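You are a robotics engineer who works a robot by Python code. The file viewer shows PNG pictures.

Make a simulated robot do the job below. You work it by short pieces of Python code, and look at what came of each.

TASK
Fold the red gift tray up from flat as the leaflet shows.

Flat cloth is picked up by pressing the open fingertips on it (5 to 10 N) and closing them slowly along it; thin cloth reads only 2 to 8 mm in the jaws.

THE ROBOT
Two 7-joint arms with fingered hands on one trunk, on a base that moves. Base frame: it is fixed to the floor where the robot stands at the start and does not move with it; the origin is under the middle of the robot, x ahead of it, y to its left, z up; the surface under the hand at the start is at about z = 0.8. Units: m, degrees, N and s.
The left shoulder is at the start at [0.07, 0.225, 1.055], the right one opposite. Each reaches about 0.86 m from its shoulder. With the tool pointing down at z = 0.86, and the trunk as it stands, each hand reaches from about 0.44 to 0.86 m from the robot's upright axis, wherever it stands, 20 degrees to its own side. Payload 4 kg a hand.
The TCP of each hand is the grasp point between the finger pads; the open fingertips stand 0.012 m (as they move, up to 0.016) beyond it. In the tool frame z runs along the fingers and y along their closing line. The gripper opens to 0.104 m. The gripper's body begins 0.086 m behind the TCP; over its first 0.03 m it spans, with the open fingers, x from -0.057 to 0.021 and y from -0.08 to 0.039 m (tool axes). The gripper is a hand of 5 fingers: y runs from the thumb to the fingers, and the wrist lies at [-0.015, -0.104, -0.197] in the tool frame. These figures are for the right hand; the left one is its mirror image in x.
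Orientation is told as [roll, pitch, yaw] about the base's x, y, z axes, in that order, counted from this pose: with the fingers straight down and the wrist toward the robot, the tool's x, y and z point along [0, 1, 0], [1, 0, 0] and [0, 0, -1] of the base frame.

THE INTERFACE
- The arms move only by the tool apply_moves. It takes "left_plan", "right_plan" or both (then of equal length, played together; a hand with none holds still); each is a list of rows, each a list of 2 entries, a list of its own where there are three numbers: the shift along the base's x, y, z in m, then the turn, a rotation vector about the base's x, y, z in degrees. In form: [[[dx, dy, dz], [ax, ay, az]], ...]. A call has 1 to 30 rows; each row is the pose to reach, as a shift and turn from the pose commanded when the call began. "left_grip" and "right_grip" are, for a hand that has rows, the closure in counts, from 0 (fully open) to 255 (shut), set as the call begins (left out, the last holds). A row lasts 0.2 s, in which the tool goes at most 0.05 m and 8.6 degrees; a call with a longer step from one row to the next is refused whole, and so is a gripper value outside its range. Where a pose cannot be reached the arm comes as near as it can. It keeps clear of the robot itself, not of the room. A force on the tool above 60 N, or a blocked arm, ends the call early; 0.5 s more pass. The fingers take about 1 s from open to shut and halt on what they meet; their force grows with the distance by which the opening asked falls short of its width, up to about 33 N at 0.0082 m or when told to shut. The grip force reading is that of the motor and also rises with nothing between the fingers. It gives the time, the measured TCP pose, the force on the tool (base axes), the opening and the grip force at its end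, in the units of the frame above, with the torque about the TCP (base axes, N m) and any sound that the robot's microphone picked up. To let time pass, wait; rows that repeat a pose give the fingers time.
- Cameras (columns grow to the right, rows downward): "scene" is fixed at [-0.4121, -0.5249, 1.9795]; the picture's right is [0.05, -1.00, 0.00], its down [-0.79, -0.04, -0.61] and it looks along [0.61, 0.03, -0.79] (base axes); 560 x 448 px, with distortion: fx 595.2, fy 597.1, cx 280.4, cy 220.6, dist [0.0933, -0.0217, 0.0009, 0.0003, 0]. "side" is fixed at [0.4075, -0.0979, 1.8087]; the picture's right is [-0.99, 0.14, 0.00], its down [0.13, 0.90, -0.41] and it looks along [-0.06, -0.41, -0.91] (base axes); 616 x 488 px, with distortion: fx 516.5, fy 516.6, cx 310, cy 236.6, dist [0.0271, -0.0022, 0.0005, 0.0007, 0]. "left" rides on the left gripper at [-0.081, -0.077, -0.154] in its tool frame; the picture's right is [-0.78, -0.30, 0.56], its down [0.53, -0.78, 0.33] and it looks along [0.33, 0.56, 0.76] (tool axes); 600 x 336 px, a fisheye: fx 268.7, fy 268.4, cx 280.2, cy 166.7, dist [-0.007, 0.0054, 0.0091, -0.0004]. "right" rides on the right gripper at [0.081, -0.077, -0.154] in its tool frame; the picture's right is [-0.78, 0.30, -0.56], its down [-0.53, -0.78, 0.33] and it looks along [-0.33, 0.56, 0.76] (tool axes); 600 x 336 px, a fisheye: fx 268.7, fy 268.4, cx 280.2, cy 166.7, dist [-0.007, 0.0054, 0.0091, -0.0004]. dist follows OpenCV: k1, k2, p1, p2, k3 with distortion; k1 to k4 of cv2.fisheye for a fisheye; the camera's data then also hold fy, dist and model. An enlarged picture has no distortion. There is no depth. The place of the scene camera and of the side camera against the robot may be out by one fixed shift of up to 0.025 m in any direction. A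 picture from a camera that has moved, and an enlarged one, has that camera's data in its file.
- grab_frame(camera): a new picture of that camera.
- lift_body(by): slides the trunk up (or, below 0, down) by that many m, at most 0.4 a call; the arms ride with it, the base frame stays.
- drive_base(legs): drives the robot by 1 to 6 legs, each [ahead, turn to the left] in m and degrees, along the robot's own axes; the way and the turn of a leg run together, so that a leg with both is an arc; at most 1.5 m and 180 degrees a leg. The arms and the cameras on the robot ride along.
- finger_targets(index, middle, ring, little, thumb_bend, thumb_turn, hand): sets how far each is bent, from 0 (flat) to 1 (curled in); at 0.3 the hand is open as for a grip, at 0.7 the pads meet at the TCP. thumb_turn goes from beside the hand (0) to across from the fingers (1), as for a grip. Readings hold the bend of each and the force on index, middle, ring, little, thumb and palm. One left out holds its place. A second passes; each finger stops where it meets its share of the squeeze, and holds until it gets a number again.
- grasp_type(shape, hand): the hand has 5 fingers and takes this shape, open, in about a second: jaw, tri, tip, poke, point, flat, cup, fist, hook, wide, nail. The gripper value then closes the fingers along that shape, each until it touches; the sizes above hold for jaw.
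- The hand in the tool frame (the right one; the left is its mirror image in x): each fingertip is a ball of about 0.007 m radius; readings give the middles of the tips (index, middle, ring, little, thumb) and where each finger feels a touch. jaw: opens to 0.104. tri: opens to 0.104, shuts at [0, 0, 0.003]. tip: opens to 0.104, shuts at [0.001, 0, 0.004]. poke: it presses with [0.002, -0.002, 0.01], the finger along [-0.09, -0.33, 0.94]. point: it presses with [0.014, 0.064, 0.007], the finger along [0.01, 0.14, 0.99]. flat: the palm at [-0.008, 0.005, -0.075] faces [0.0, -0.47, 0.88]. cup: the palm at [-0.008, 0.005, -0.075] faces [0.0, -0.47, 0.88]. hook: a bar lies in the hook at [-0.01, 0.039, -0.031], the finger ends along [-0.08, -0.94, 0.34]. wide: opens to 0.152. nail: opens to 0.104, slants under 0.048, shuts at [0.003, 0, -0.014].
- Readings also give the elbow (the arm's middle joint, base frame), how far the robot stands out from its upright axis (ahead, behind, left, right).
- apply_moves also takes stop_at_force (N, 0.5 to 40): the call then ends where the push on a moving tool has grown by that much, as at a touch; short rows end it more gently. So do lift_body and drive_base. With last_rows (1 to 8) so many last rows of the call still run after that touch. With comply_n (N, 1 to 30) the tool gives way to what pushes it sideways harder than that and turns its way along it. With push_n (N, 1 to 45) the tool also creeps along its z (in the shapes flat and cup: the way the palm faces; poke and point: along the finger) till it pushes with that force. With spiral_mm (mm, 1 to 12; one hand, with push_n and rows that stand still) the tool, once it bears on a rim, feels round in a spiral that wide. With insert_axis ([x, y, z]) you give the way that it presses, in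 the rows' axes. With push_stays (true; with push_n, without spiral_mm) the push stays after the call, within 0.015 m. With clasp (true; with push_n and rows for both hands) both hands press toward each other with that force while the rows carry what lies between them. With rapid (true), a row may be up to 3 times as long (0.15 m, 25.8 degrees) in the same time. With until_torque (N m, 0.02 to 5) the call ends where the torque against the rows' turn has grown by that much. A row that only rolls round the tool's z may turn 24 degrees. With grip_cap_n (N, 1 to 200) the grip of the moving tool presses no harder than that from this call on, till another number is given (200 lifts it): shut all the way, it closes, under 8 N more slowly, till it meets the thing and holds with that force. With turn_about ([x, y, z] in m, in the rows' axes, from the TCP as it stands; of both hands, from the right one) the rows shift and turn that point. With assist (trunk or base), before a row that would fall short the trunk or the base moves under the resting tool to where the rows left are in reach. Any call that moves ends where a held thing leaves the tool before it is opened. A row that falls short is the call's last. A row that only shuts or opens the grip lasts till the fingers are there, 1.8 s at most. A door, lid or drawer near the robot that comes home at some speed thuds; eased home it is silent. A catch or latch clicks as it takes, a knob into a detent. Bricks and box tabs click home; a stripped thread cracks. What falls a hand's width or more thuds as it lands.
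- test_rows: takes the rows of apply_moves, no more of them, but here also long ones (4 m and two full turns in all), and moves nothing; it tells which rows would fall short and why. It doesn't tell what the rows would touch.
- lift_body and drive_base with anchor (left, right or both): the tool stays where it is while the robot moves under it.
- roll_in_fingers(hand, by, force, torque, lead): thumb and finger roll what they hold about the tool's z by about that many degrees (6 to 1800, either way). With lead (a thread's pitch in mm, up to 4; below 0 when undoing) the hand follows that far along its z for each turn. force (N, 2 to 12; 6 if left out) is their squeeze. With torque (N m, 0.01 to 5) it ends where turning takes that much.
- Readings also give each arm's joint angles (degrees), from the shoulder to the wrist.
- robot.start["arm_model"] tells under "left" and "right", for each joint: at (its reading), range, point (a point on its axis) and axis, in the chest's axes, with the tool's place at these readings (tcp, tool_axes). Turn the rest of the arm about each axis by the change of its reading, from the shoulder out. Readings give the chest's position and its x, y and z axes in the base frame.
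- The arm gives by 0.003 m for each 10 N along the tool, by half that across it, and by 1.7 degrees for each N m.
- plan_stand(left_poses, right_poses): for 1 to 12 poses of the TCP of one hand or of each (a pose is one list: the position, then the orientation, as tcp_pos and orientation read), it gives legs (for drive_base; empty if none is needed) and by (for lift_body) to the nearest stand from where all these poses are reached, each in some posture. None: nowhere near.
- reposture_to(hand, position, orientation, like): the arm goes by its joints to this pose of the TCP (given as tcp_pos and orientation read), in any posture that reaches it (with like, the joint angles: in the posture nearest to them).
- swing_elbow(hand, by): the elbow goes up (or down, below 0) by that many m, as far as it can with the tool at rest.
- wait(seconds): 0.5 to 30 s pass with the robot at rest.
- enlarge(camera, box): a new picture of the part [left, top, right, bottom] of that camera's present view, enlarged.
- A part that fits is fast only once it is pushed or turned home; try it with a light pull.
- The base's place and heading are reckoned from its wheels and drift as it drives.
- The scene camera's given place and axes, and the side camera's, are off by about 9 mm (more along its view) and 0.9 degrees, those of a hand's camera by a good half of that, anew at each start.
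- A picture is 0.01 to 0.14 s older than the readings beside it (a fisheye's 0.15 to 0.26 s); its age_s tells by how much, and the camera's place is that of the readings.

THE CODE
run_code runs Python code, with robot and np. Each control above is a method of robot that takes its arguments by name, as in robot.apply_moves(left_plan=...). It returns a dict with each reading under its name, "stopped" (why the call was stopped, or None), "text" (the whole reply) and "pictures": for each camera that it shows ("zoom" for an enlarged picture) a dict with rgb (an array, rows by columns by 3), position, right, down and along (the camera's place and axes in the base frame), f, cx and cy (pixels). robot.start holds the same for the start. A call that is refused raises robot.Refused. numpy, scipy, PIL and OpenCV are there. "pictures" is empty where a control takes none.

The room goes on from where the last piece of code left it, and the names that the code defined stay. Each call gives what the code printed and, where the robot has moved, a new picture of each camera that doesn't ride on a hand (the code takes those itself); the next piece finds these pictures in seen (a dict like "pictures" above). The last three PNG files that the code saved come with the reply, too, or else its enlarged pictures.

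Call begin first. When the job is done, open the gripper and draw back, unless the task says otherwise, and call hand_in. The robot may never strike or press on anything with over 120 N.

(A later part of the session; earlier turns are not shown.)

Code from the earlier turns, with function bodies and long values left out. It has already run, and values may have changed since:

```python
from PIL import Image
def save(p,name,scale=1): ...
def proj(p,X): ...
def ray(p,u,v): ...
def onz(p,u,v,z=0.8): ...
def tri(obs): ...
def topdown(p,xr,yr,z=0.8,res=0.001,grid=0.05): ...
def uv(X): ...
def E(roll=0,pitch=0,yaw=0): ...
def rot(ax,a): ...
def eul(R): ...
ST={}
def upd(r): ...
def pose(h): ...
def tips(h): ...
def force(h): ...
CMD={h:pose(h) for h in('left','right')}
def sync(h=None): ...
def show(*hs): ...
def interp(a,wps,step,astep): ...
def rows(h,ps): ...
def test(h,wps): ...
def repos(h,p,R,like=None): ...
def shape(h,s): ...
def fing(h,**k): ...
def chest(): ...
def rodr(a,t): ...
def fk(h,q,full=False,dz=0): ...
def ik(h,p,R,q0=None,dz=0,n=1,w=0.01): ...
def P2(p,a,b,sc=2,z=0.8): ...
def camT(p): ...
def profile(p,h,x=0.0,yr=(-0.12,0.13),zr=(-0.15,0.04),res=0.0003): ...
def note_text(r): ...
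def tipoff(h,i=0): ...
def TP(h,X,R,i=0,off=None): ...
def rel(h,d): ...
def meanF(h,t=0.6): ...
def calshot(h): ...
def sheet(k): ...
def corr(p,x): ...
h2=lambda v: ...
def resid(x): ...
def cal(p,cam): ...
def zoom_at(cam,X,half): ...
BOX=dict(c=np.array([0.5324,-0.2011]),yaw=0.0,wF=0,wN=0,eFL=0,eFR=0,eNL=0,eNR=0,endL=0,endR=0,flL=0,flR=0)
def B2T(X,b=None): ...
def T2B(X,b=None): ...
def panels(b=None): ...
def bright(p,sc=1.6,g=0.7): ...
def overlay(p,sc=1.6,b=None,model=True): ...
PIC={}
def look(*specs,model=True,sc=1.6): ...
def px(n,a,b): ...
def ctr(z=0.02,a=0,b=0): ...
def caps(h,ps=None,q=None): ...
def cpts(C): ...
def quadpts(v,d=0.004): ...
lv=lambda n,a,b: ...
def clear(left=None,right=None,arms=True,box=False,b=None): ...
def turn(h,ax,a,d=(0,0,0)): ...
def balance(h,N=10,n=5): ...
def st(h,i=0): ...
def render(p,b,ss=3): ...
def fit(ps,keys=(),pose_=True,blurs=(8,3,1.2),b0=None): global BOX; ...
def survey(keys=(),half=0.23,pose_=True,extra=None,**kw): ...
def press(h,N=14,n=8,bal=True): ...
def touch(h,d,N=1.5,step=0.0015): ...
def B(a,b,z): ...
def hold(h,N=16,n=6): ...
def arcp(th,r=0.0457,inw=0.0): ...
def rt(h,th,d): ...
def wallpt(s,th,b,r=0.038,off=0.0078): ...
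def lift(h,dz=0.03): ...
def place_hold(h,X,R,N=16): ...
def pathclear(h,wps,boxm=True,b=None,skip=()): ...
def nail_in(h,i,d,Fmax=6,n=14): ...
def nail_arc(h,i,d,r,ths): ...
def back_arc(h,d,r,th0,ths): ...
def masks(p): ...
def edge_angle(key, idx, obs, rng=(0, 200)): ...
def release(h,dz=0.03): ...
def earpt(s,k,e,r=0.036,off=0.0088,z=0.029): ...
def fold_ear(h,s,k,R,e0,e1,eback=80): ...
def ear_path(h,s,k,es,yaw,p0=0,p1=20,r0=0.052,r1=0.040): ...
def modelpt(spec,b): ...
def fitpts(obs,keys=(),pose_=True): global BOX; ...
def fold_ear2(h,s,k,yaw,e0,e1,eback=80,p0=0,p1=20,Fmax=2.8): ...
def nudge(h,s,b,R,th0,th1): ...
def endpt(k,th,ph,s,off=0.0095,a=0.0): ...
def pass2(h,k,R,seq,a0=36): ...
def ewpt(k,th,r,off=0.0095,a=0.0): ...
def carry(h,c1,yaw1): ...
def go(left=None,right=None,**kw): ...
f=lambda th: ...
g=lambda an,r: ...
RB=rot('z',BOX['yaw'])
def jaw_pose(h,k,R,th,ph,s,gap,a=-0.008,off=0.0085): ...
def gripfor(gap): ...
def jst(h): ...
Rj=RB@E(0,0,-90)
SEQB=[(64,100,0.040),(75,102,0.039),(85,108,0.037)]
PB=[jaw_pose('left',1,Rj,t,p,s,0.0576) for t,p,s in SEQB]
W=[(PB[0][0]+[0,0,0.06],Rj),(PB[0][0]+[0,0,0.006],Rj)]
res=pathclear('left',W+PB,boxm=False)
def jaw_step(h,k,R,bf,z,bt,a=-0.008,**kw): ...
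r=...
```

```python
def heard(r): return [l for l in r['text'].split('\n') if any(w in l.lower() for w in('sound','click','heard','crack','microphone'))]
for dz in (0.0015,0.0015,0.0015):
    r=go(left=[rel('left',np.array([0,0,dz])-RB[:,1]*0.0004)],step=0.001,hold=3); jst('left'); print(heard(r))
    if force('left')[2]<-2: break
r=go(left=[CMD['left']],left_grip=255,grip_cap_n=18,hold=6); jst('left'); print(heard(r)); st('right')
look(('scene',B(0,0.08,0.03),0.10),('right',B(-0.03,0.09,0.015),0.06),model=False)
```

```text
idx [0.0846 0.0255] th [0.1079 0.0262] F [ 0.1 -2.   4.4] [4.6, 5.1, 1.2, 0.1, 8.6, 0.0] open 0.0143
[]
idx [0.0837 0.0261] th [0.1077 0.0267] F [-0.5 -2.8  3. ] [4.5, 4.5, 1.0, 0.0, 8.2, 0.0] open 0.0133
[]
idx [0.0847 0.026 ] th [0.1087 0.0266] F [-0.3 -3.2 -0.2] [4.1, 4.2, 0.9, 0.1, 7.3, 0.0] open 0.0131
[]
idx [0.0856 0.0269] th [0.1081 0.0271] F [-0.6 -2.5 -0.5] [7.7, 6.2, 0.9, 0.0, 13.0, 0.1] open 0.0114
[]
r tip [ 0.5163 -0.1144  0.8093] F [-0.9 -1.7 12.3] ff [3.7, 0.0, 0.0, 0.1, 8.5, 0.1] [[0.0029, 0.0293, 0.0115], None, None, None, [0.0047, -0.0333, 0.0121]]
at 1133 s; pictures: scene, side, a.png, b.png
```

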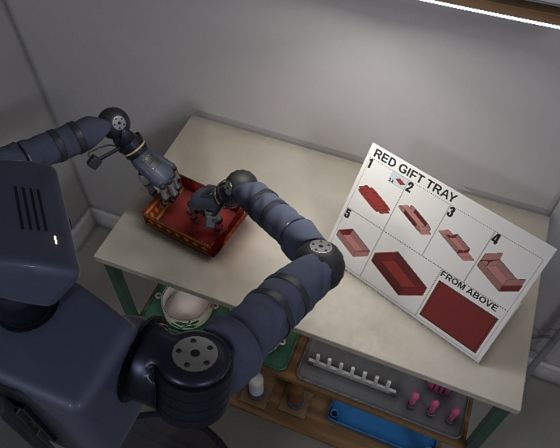

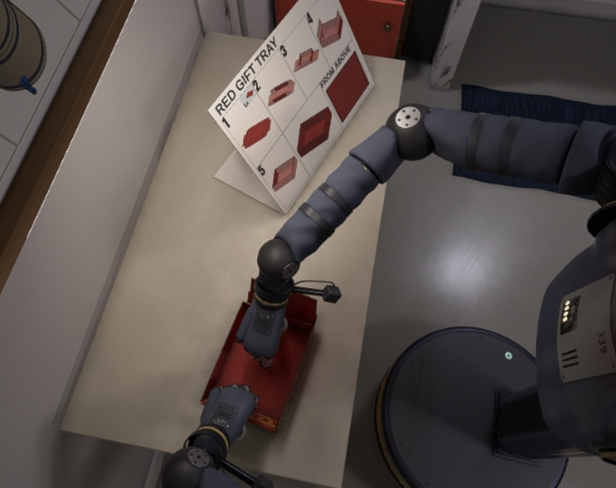

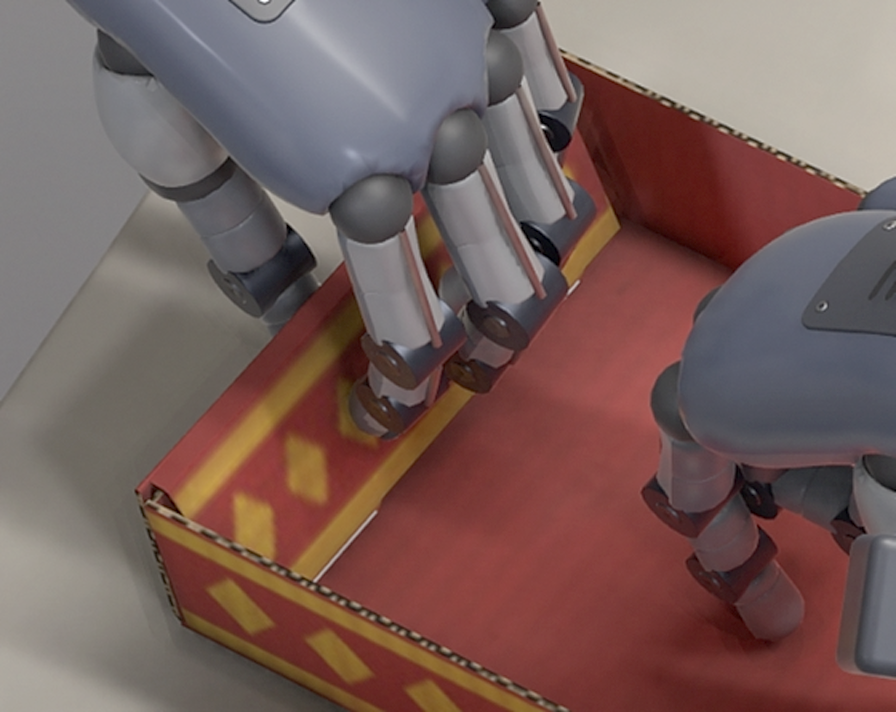

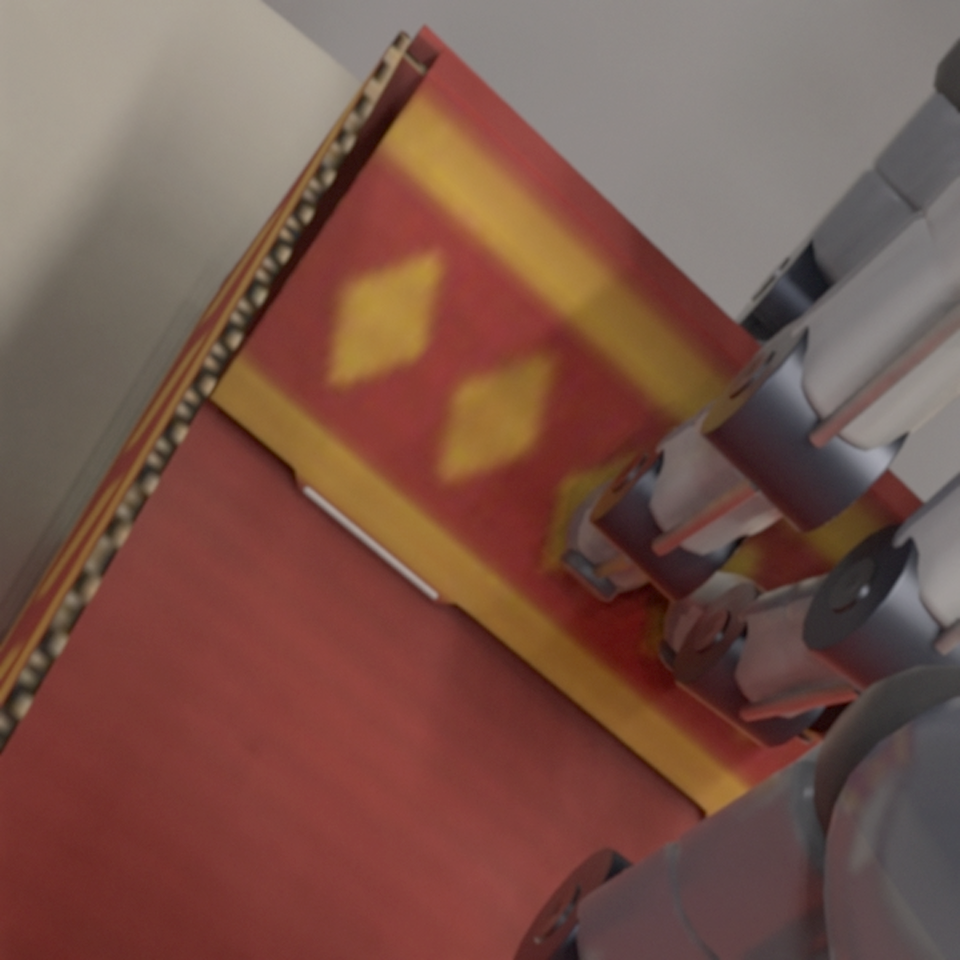

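```python
jst('left'); print(BOX)
look(('side',B(0,0.09,0.01),60),('scene',B(0,0.09,0.02),50),model=False)
p=robot.grab_frame(camera='right'); 
pp=p['pictures']['right'] if 'pictures' in p else p
Image.fromarray(pp['rgb']).resize((1200,672)).save('c.png')
```

```text
idx [0.0856 0.0269] th [0.1081 0.0271] F [-0.6 -2.5 -0.5] [7.7, 6.2, 0.9, 0.0, 13.0, 0.1] open 0.0114
{'c': array([ 0.5258906 , -0.10364381]), 'yaw': np.float64(-7.816508558711983), 'wF': np.float64(87.94098010316299), 'wN': np.float64(89.9605184145185), 'eFL': 88.0, 'eFR': np.float64(91.19216047588766), 'eNL': 85.0, 'eNR': np.float64(89.20565969178871), 'endL': 85, 'endR': np.float64(62.67001993636992), 'flL': 108, 'flR': np.float64(11.357524754735033)}
at 1133 s; pictures: a.png, b.png, c.png
```

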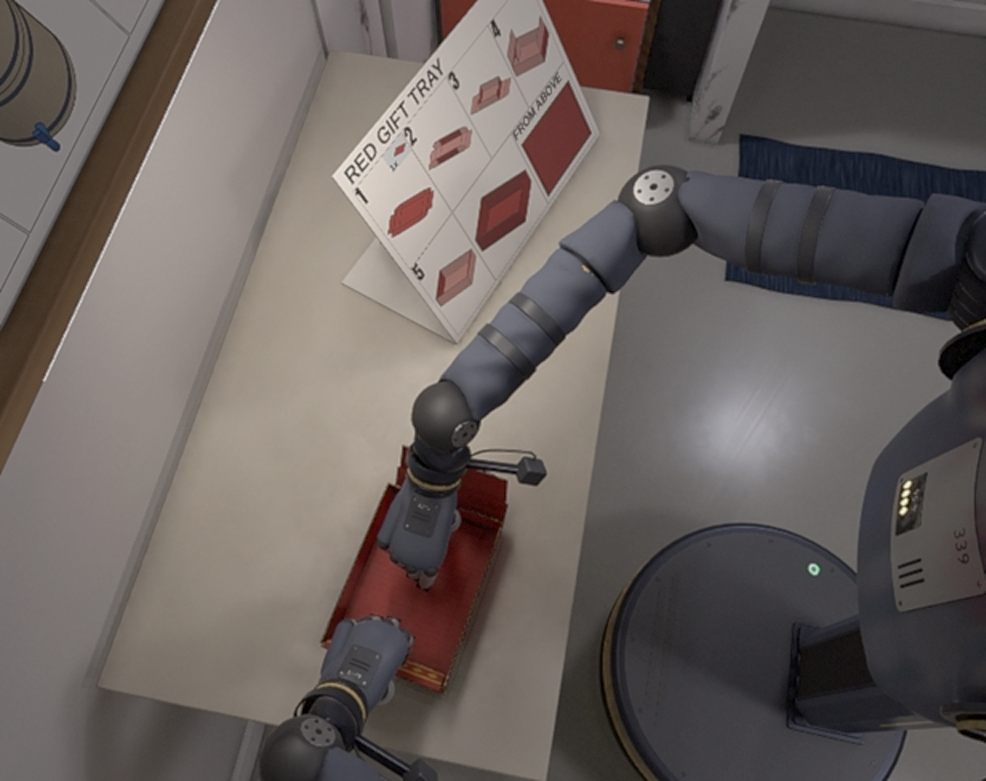

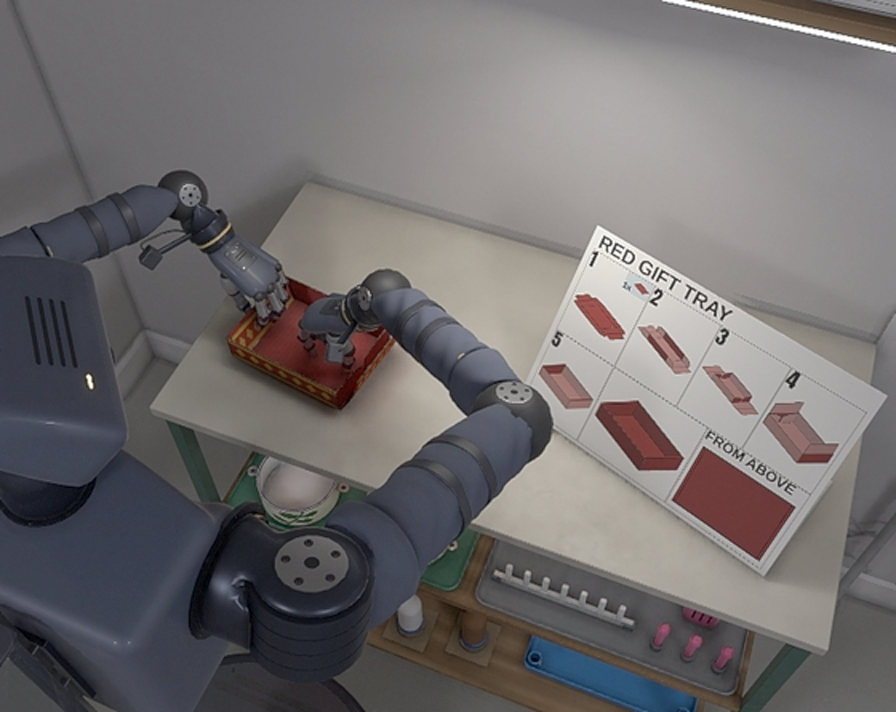

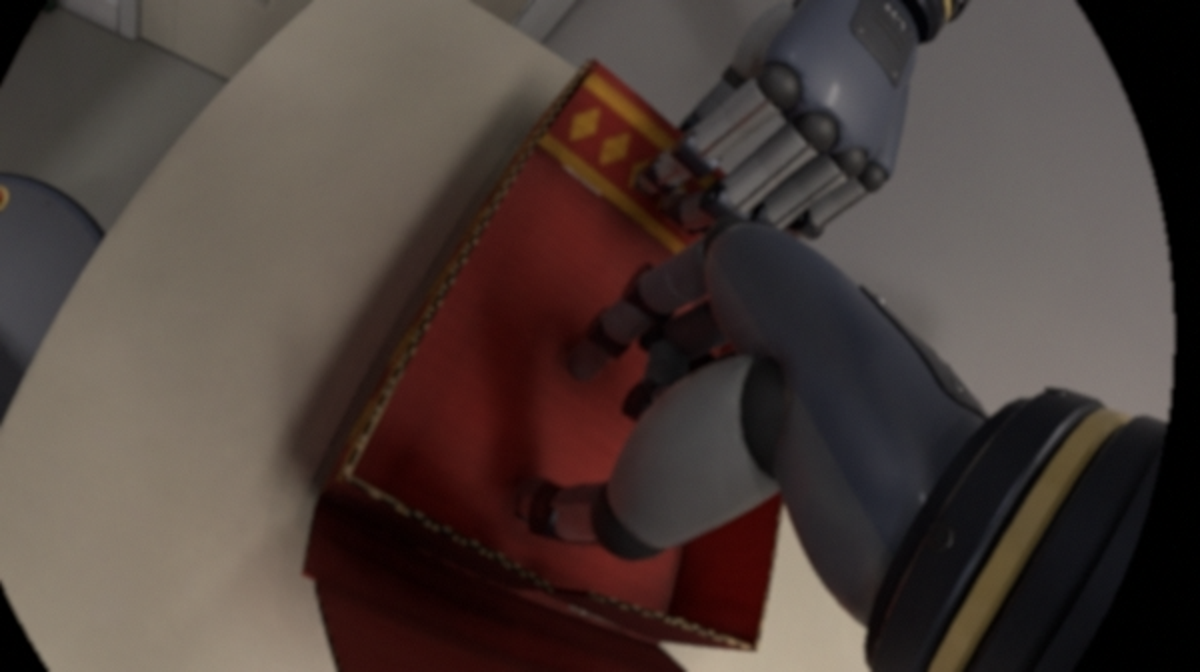

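```python
look(('side',B(0,0.09,0.02),0.09),('scene',B(0,0.09,0.02),0.09),('right',B(-0.03,0.09,0.02),0.06),model=False)
```

```text
at 1133 s; pictures: a.png, b.png, c.png
```

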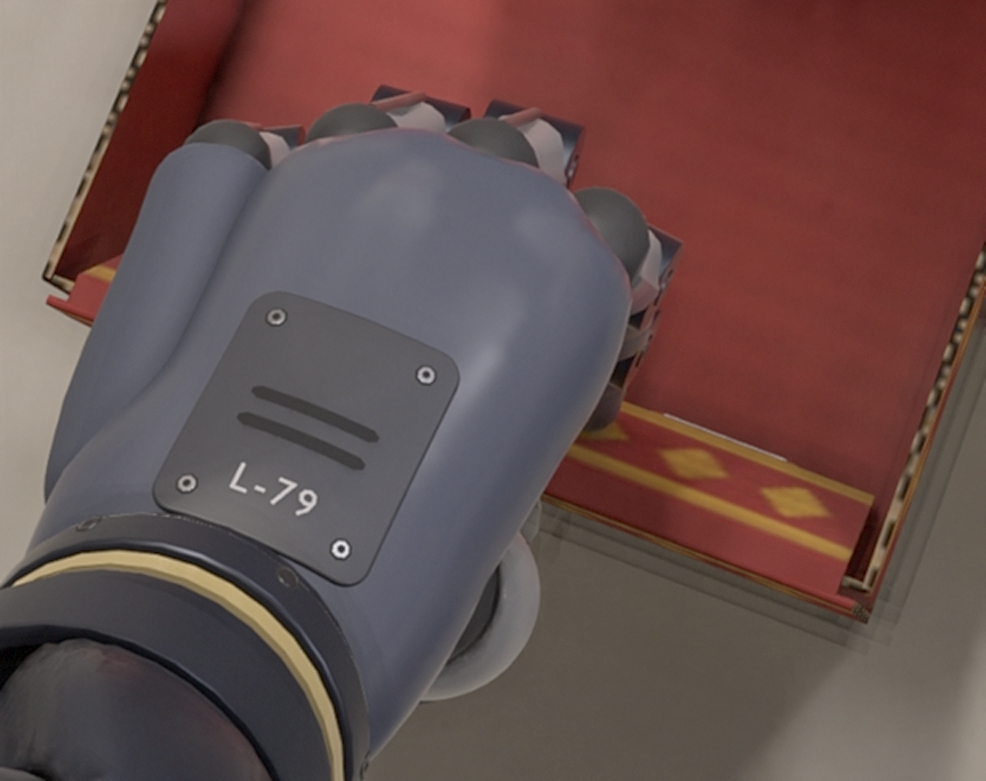

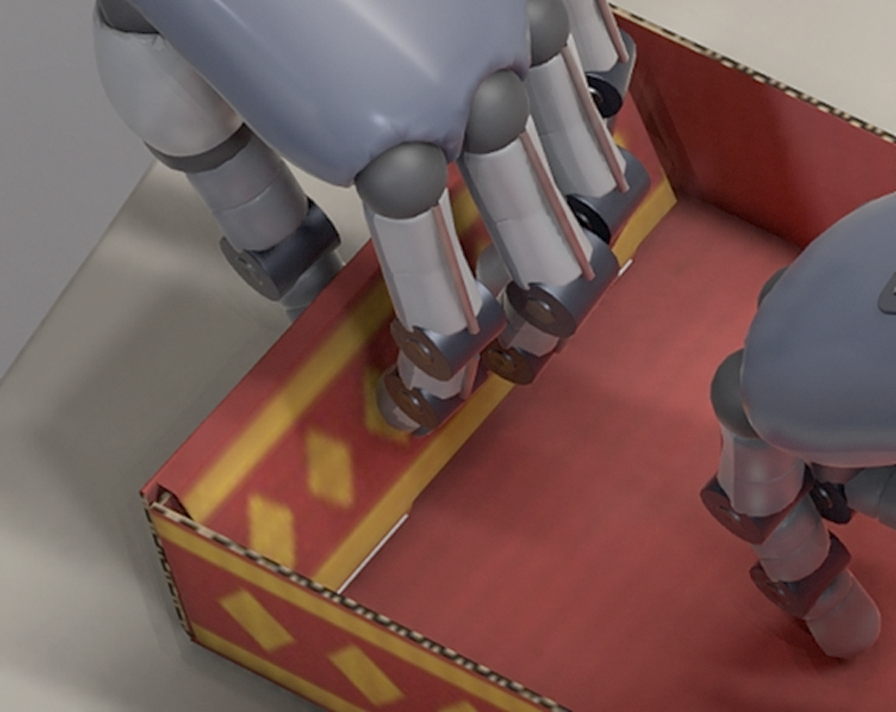

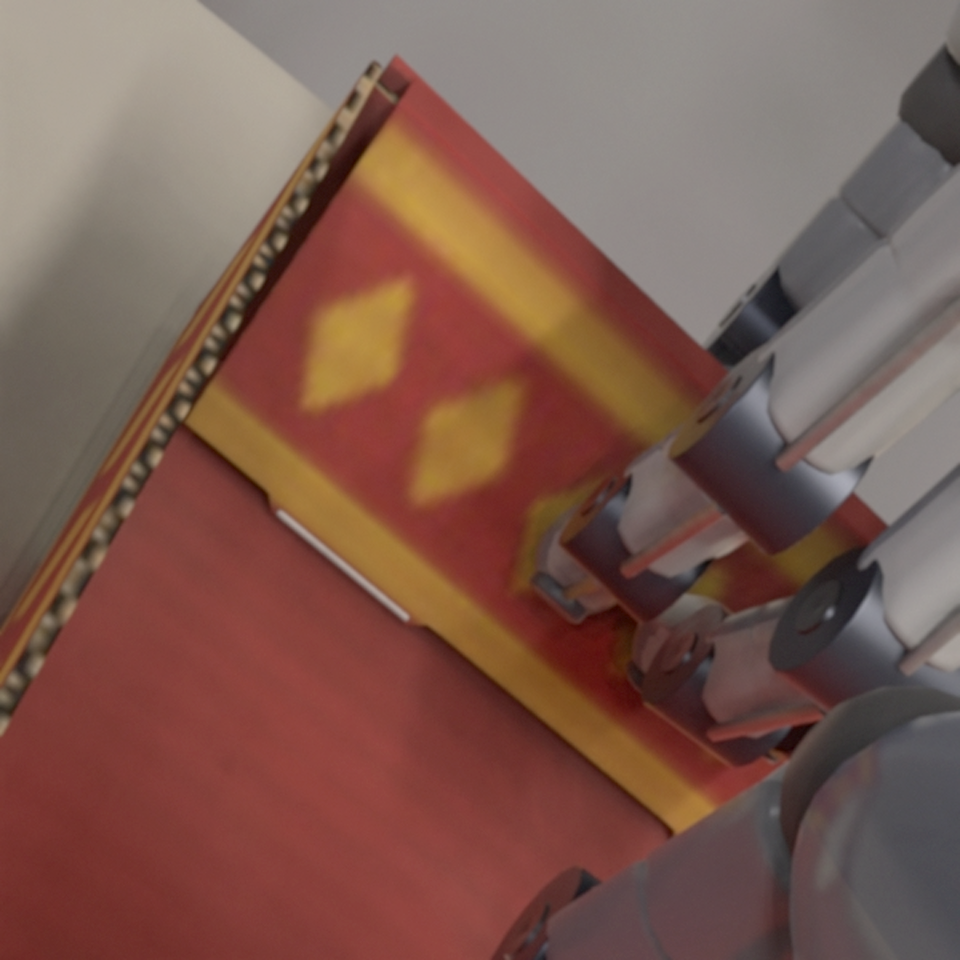

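```python
def ray(n,u,v):
    p,sc=PIC[n]; d=p['along']+ (u/sc-p['cx'])/p['f']*np.array(p['right'])+(v/sc-p['cy'])/p['f']*np.array(p['down'])
    return np.array(p['position']),d/np.linalg.norm(d)
def onz(n,u,v,z):
    o,d=ray(n,u,v); t=(0.8+z-o[2])/d[2]; return T2B(o+t*d)
def tri(*obs):
    A=np.zeros((3,3));b=np.zeros(3)
    for n,u,v in obs:
        o,d=ray(n,u,v); M=np.eye(3)-np.outer(d,d); A+=M; b+=M@o
    X=np.linalg.solve(A,b); res=[np.linalg.norm(np.cross(X-ray(*ob)[0],ray(*ob)[1])) for ob in obs]
    return T2B(X).round(4),np.round(res,4)
print('tab near inner end',tri(('a',665,416),('b',407,516)), onz('a',665,416,0.002),onz('b',407,516,0.002),onz('a',785,458,0.002))
print('top corner near',tri(('a',862,606),('b',143,492)))
print('flap bottom near corner',onz('a',873,496,0.003))
print('far tab',onz('b',631,262,0.002),'far bottom corner',onz('b',677,200,0.003))
```

```text
tab near inner end (array([-0.0267,  0.0829,  0.002 ]), array([0.0001, 0.0001])) [-0.02678161  0.08298208  0.002     ] [-0.02658135  0.08287228  0.002     ] [-0.04893678  0.0824279   0.002     ]
top corner near (array([-0.0734,  0.1022,  0.0486]), array([0.0006, 0.0006]))
flap bottom near corner [-0.06560807  0.08318324  0.003     ]
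far tab [0.04906717 0.08328401 0.002     ] far bottom corner [0.06661308 0.08431746 0.003     ]
at 1133 s; pictures: none, as the robot has not moved
```

```python
look(('side',B(-0.062,0.095,0.03),0.03),('scene',B(-0.068,0.095,0.03),0.04),('left',B(-0.06,0.097,0.03),0.05),model=False)
```

```text
at 1133 s; pictures: a.png, b.png, c.png
```

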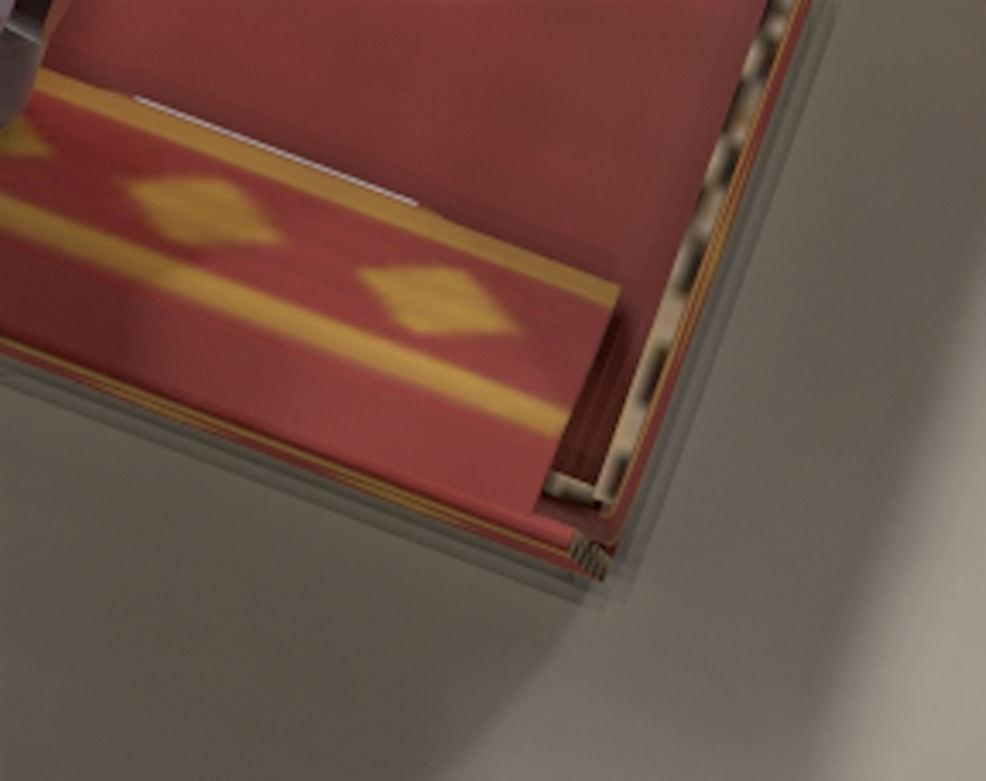

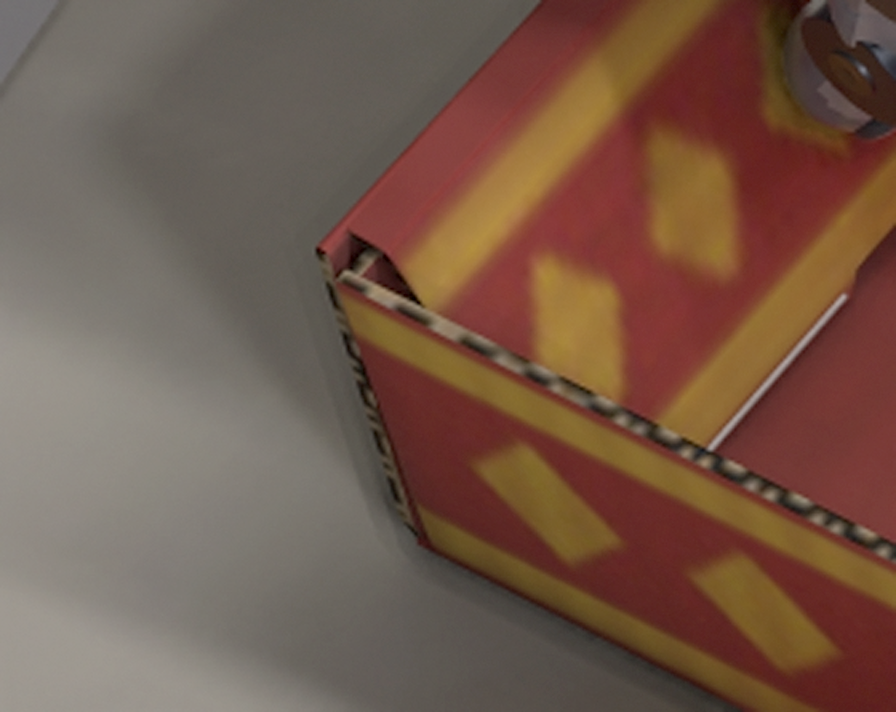

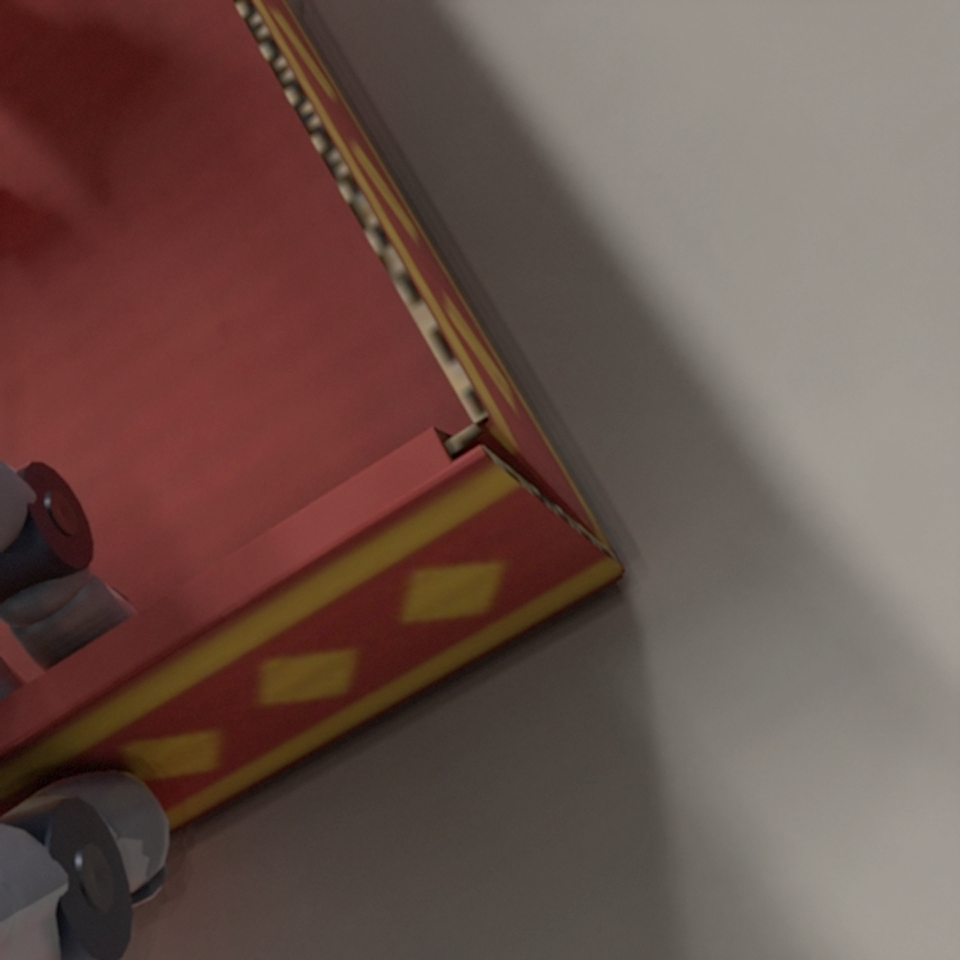

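```python
print('strip inner',tri(('a',556,440),('b',385,252)))
print('strip outer',tri(('a',532,513),('b',350,233)))
print('wall top',tri(('a',575,542),('b',319,249)))
print('ear corner',tri(('a',607,503),('b',343,277)))
print('bottom corner',tri(('a',607,577),('b',422,544)))
print('tab',tri(('a',136,97),('b',846,295)))
print('flap bottom', onz('a',619,287,0.004))
```

```text
strip inner (array([-0.0692,  0.0971,  0.0473]), array([0.0003, 0.0003]))
strip outer (array([-0.069 ,  0.102 ,  0.0467]), array([0., 0.]))
wall top (array([-0.0726,  0.1028,  0.0476]), array([0.0001, 0.0001]))
ear corner (array([-0.0736,  0.0995,  0.0464]), array([0.0002, 0.0002]))
bottom corner (array([-0.0716,  0.102 , -0.0008]), array([0.0003, 0.0003]))
tab (array([-0.0266,  0.0827,  0.0024]), array([0.0001, 0.0001]))
flap bottom [-0.06579924  0.08315454  0.004     ]
at 1133 s; pictures: none, as the robot has not moved
```

```python
BOX['c']=B(0,0.002,0)[:2].copy(); BOX['endL']=89; BOX['flL']=163
jst('left'); print([ (k,v) for k,v in ST.items() if 'touch' in k])
t=T2B(tips('left'))
r=jaw_step('left',1,Rj,0.076,0.027,0.1095,grip_cap_n=12); print(heard(r))
look(('side',B(-0.05,0.09,0.02),0.04),model=False)
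```

```text
idx [0.0836 0.0269] th [0.1061 0.0271] F [-0.6 -2.5 -0.5] [7.7, 6.2, 0.9, 0.0, 13.0, 0.1] open 0.0114
[('left_touch', [[-0.0071, 0.0086, 0.0051], [0.0118, 0.0076, 0.0063], [0.0271, 0.006, 0.0014], None, [0.001, -0.0059, 0.002]]), ('right_touch', [[0.0029, 0.0293, 0.0115], None, None, None, [0.0047, -0.0333, 0.0121]])]
209 idx [0.0768 0.0278] th [0.1078 0.0293] F [-0.1  0.3  0.7] [0.3, 0.2, 0.0, 0.0, 0.3, 0.0] open 0.0196
[]
at 1134 s; pictures: scene, side, a.png
```

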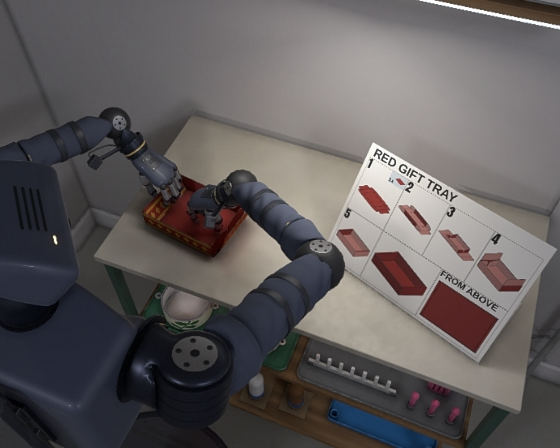

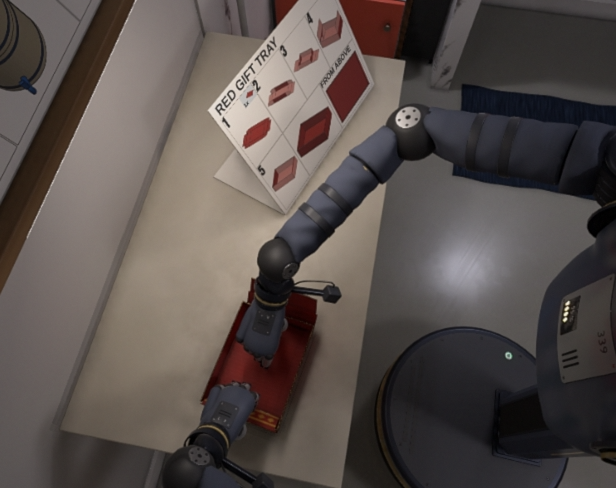

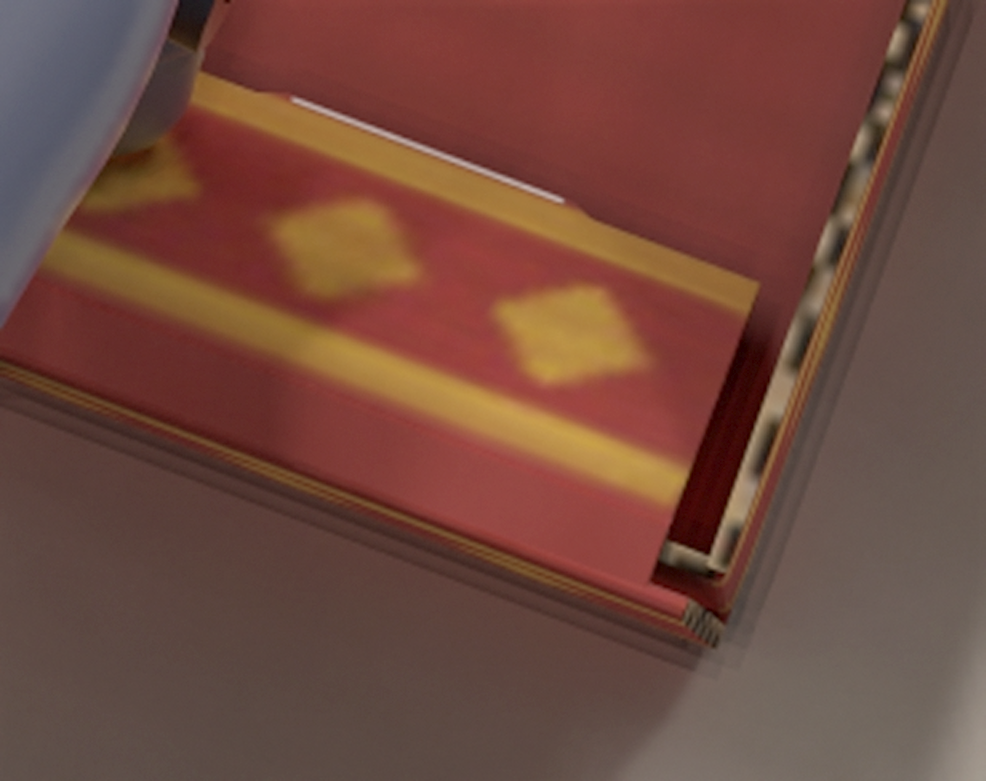

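```python
print(onz('a',292,99,0.003))
r=jaw_step('left',1,Rj,0.070,0.021,0.1105)
r=jaw_step('left',1,Rj,0.068,0.0135,0.1105)
r=jaw_step('left',1,Rj,0.075,0.0135,0.1090); print(heard(r))
r=jaw_step('left',1,Rj,0.081,0.0140,0.1085); print(heard(r))
look(('side',B(-0.05,0.09,0.02),0.04),('right',B(-0.03,0.09,0.02),0.06),model=False)
```

```text
[-0.02623191  0.0744733   0.003     ]
192 idx [0.07   0.0207] th [0.1107 0.022 ] F [-0.4 -0.   0. ] [0.2, 0.4, 0.0, 0.1, 0.0, 0.1] open 0.0268
187 idx [0.0686 0.0139] th [0.1105 0.0143] F [ 0.1 -0.1 -0.2] [0.2, 0.4, 0.0, 0.0, 0.0, 0.1] open 0.0289
207 idx [0.0775 0.0138] th [0.1054 0.0148] F [-0.5  1.5  0.1] [2.5, 1.7, 0.3, 0.0, 6.3, 0.0] open 0.0193
[]
223 idx [0.0791 0.0135] th [0.1063 0.0147] F [-0.7 -1.2  0.9] [5.2, 2.7, 0.9, 0.0, 7.7, 0.0] open 0.016
[]
at 1140 s; pictures: scene, side, a.png, b.png
```

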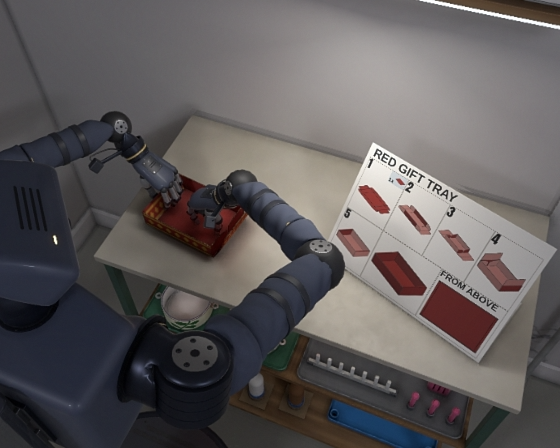

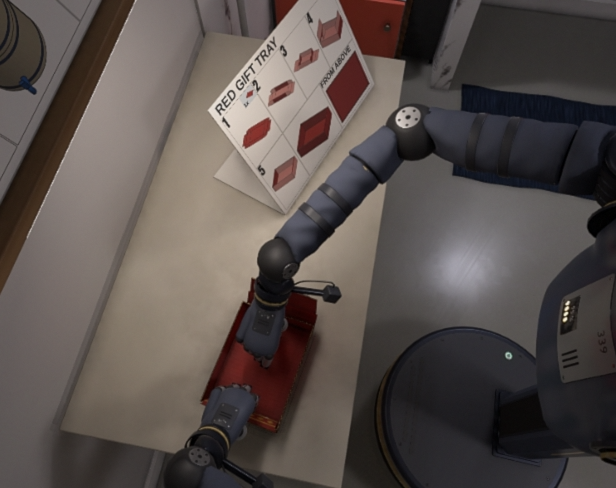

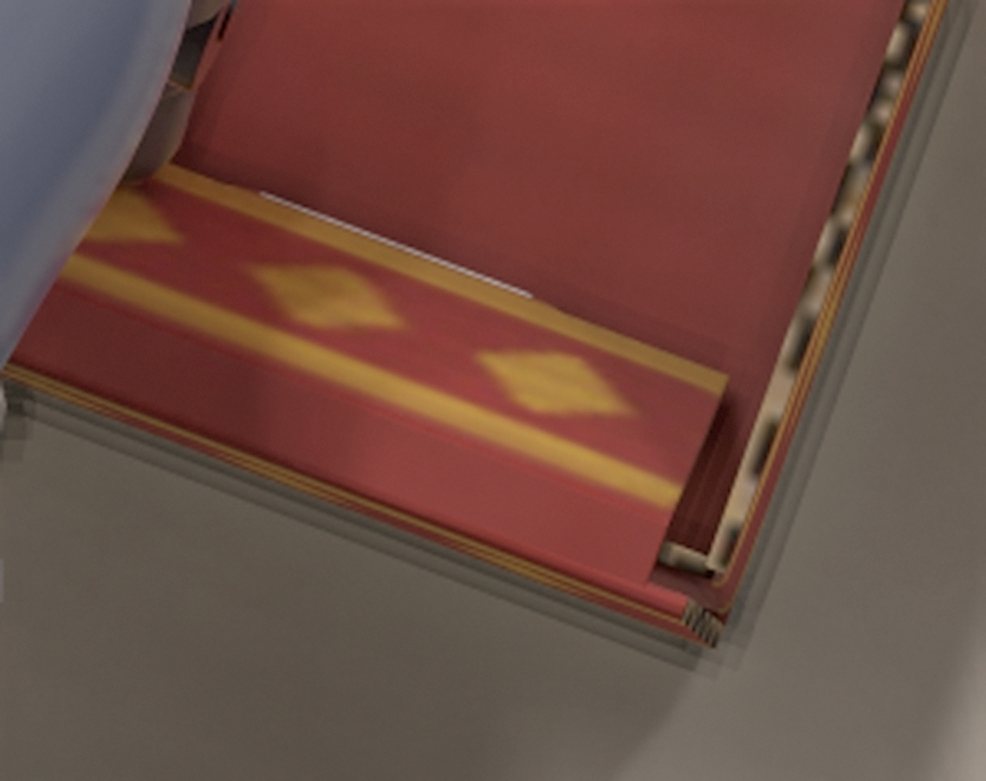

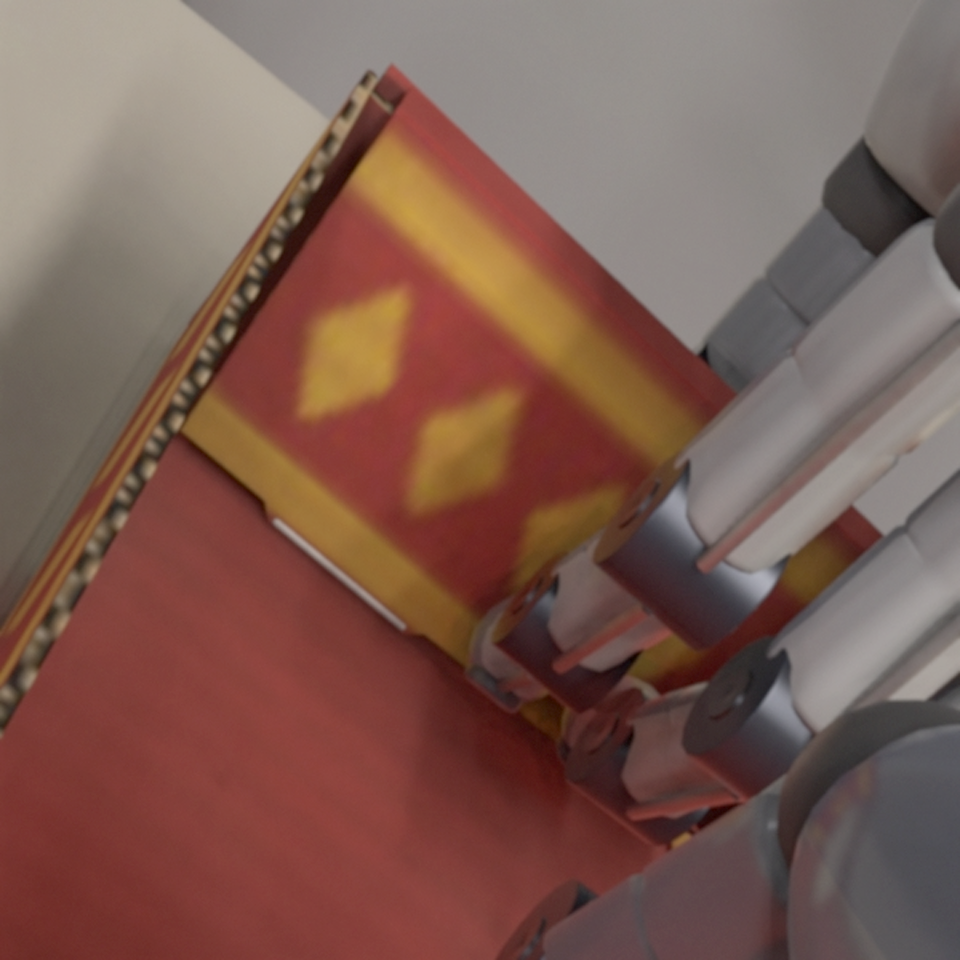

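```python
print(onz('a',262,193,0.0024))
r=jaw_step('left',1,Rj,0.086,0.0150,0.1075,grip_cap_n=18); print(heard(r))
r=jaw_step('left',1,Rj,0.089,0.0160,0.1040); print(heard(r))
look(('side',B(-0.05,0.09,0.02),0.04),('right',B(-0.03,0.09,0.02),0.06),model=False)
```

```text
[-0.02656861  0.08170085  0.0024    ]
238 idx [0.0899 0.014 ] th [0.1053 0.0161] F [-0.4  2.  -1.8] [5.5, 3.3, 0.0, 0.2, 11.1, 0.0] open 0.0094
[]
254 idx [0.0884 0.0151] th [0.105  0.0173] F [ 0.4  2.9 -2.1] [6.4, 4.2, 0.0, 0.8, 14.1, 0.1] open 0.0075
[]
at 1142 s; pictures: scene, side, a.png, b.png
```

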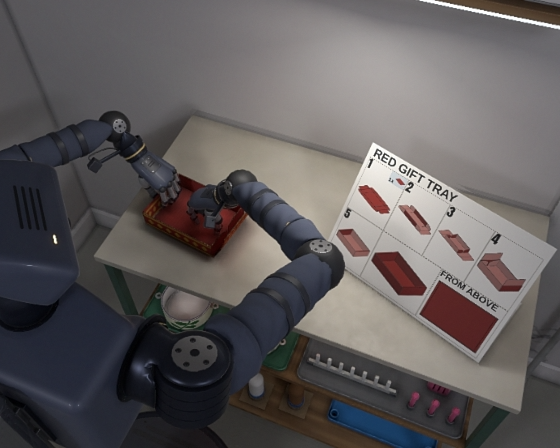

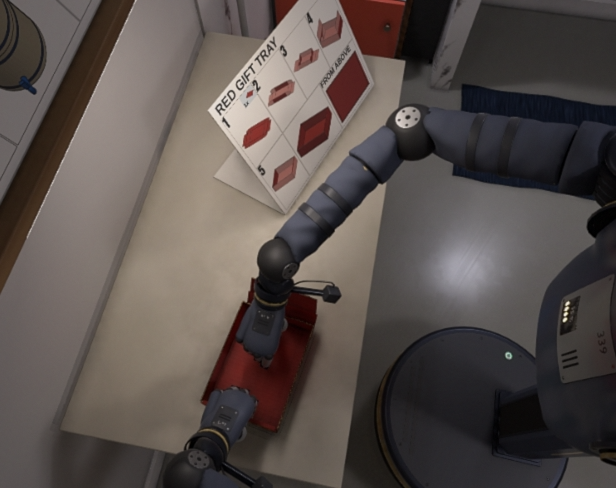

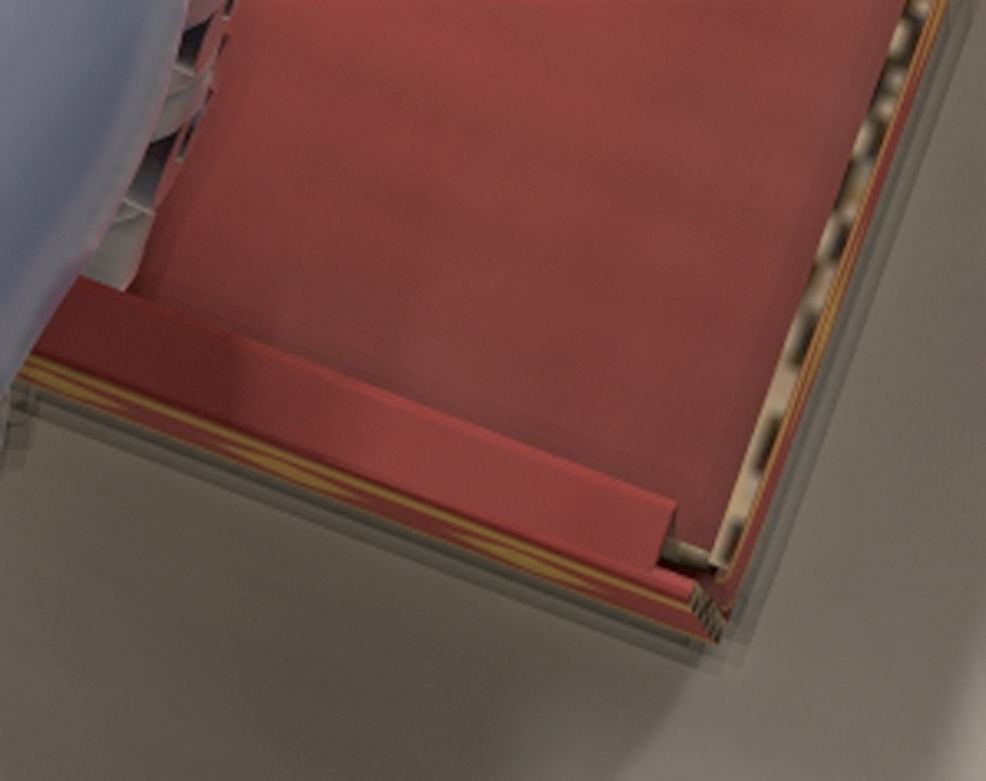

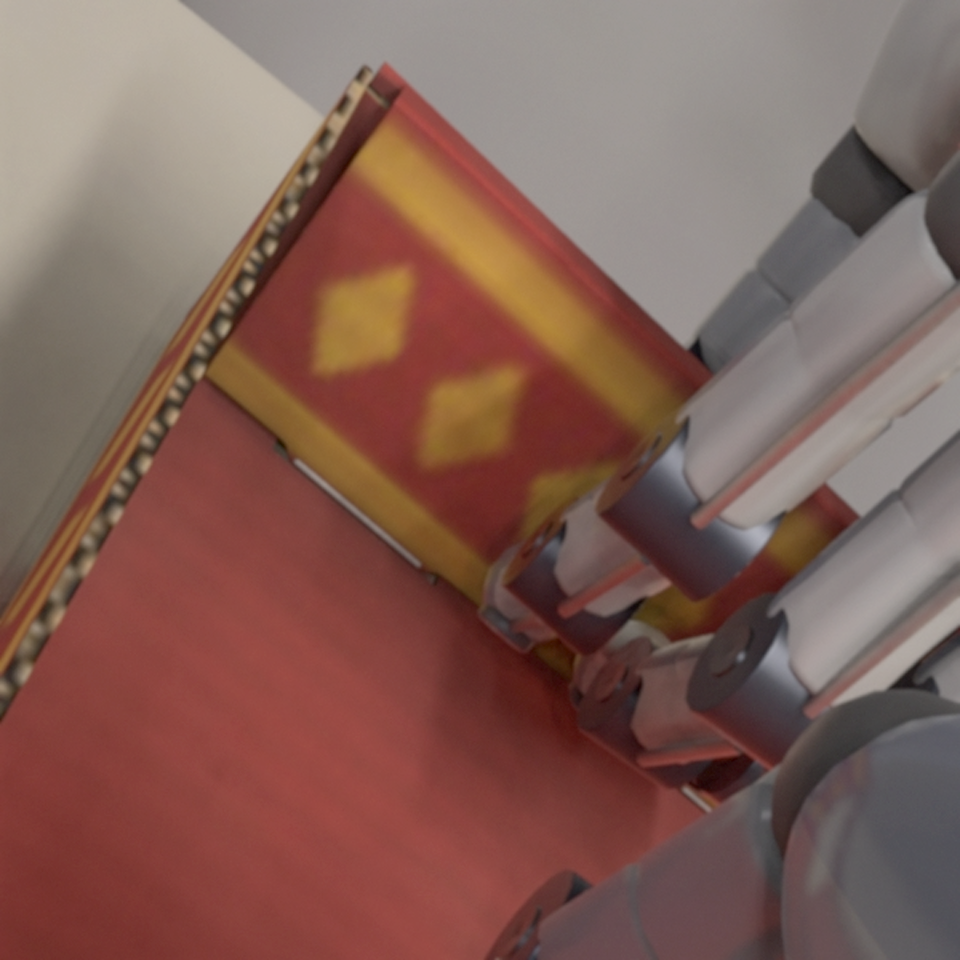

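```python
print(r['text'][:1500])
r=jaw_step('left',1,Rj,0.090,0.0135,0.1045,grip_cap_n=8); print(heard(r))
r=jaw_step('left',1,Rj,0.0905,0.0115,0.105); print(heard(r))
look(('side',B(-0.05,0.09,0.02),0.04),('right',B(-0.04,0.095,0.003),0.03),('scene',B(-0.03,0.095,0.02),0.06),model=False)
```

```text
clock: 1142.2
left_tcp_pos: [0.498, -0.1853, 0.8186]
left_orientation: [0.1, -0.2, -118.0]
left_wrist_force: [1.4, 2.6, -2.1]
left_mean force: [1.56, 2.49, -2.23]
left_torque: [0.03, 0.01, -0.05]
left_opening: 0.0075
left_gripper_force: 18.0
left_shape: jaw
left_bend: [0.7, 0.69, 0.68, 0.7, 0.68, 1.0]
left_finger forces: [6.4, 4.2, 0.0, 0.8, 14.1, 0.1]
left_fingertips: [[-0.0061, 0.0093, 0.0035], [0.0117, 0.0091, 0.0031], [0.0264, 0.0119, -0.0005], [0.0431, 0.0091, -0.0121], [0.0003, -0.0073, 0.0013]]
left_touch: [[-0.0053, 0.0044, 0.0033], [0.0114, 0.0041, 0.0031], -, [0.0432, 0.0041, -0.0117], [0.0004, -0.0016, 0.0024]]
left_joint angles: [60.0, 35.5, -69.2, 65.1, 104.0, -72.2, -79.5]
left_elbow: [0.339, 0.1106, 1.0644]
right_tcp_pos: [0.4341, -0.3069, 0.8138]
right_orientation: [-0.1, -0.1, 62.5]
right_wrist_force: [-2.0, -1.8, 12.6]
right_mean force: [-1.62, -1.13, 12.68]
right_still pressing with: 12
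right_torque: [-0.06, 0.13, 0.04]
right_opening: 0.0411
right_gripper_force: 0.4
right_shape: tip
right_bend: [0.55, 0.94, 0.96, 0.97, 0.54, 1.0]
right_finger forces: [5.3, 0.0, 0.0, 0.0, 7.7, 0.0]
right_fingertips: [[0.0001, 0.0256, 0.0045], [-0.0086, -0.0042, -0.0494], [-0.0256, -0.0059, -0.0571], [-0.036, -0.0079, -0.0625], [0.0007, -0.0302, 0.0035]]
right_touch: [[0.0031, 0.0279, 0.0117], -, -, -, [0.0043, -0.034, 0.0122]]
right_joint angles: [71.6, 17.4, -94.8, 71.9, 98.6, -42.9, -37.9]
right_elbow: [0.1508, -0.5718, 1.0973]
left joints allow a turn about the tool's z o
255 idx [0.0882 0.0146] th [0.1053 0.0161] F [-0.6  0.3  0.3] [2.3, 2.4, 0.1, 0.5, 6.0, 0.1] open 0.0075
[]
255 idx [0.0877 0.0143] th [0.1048 0.0158] F [-0.8  1.2  3.7] [2.5, 2.7, 0.1, 0.5, 6.3, 0.0] open 0.0065
[]
at 1144 s; pictures: scene, side, a.png, b.png, c.png
```

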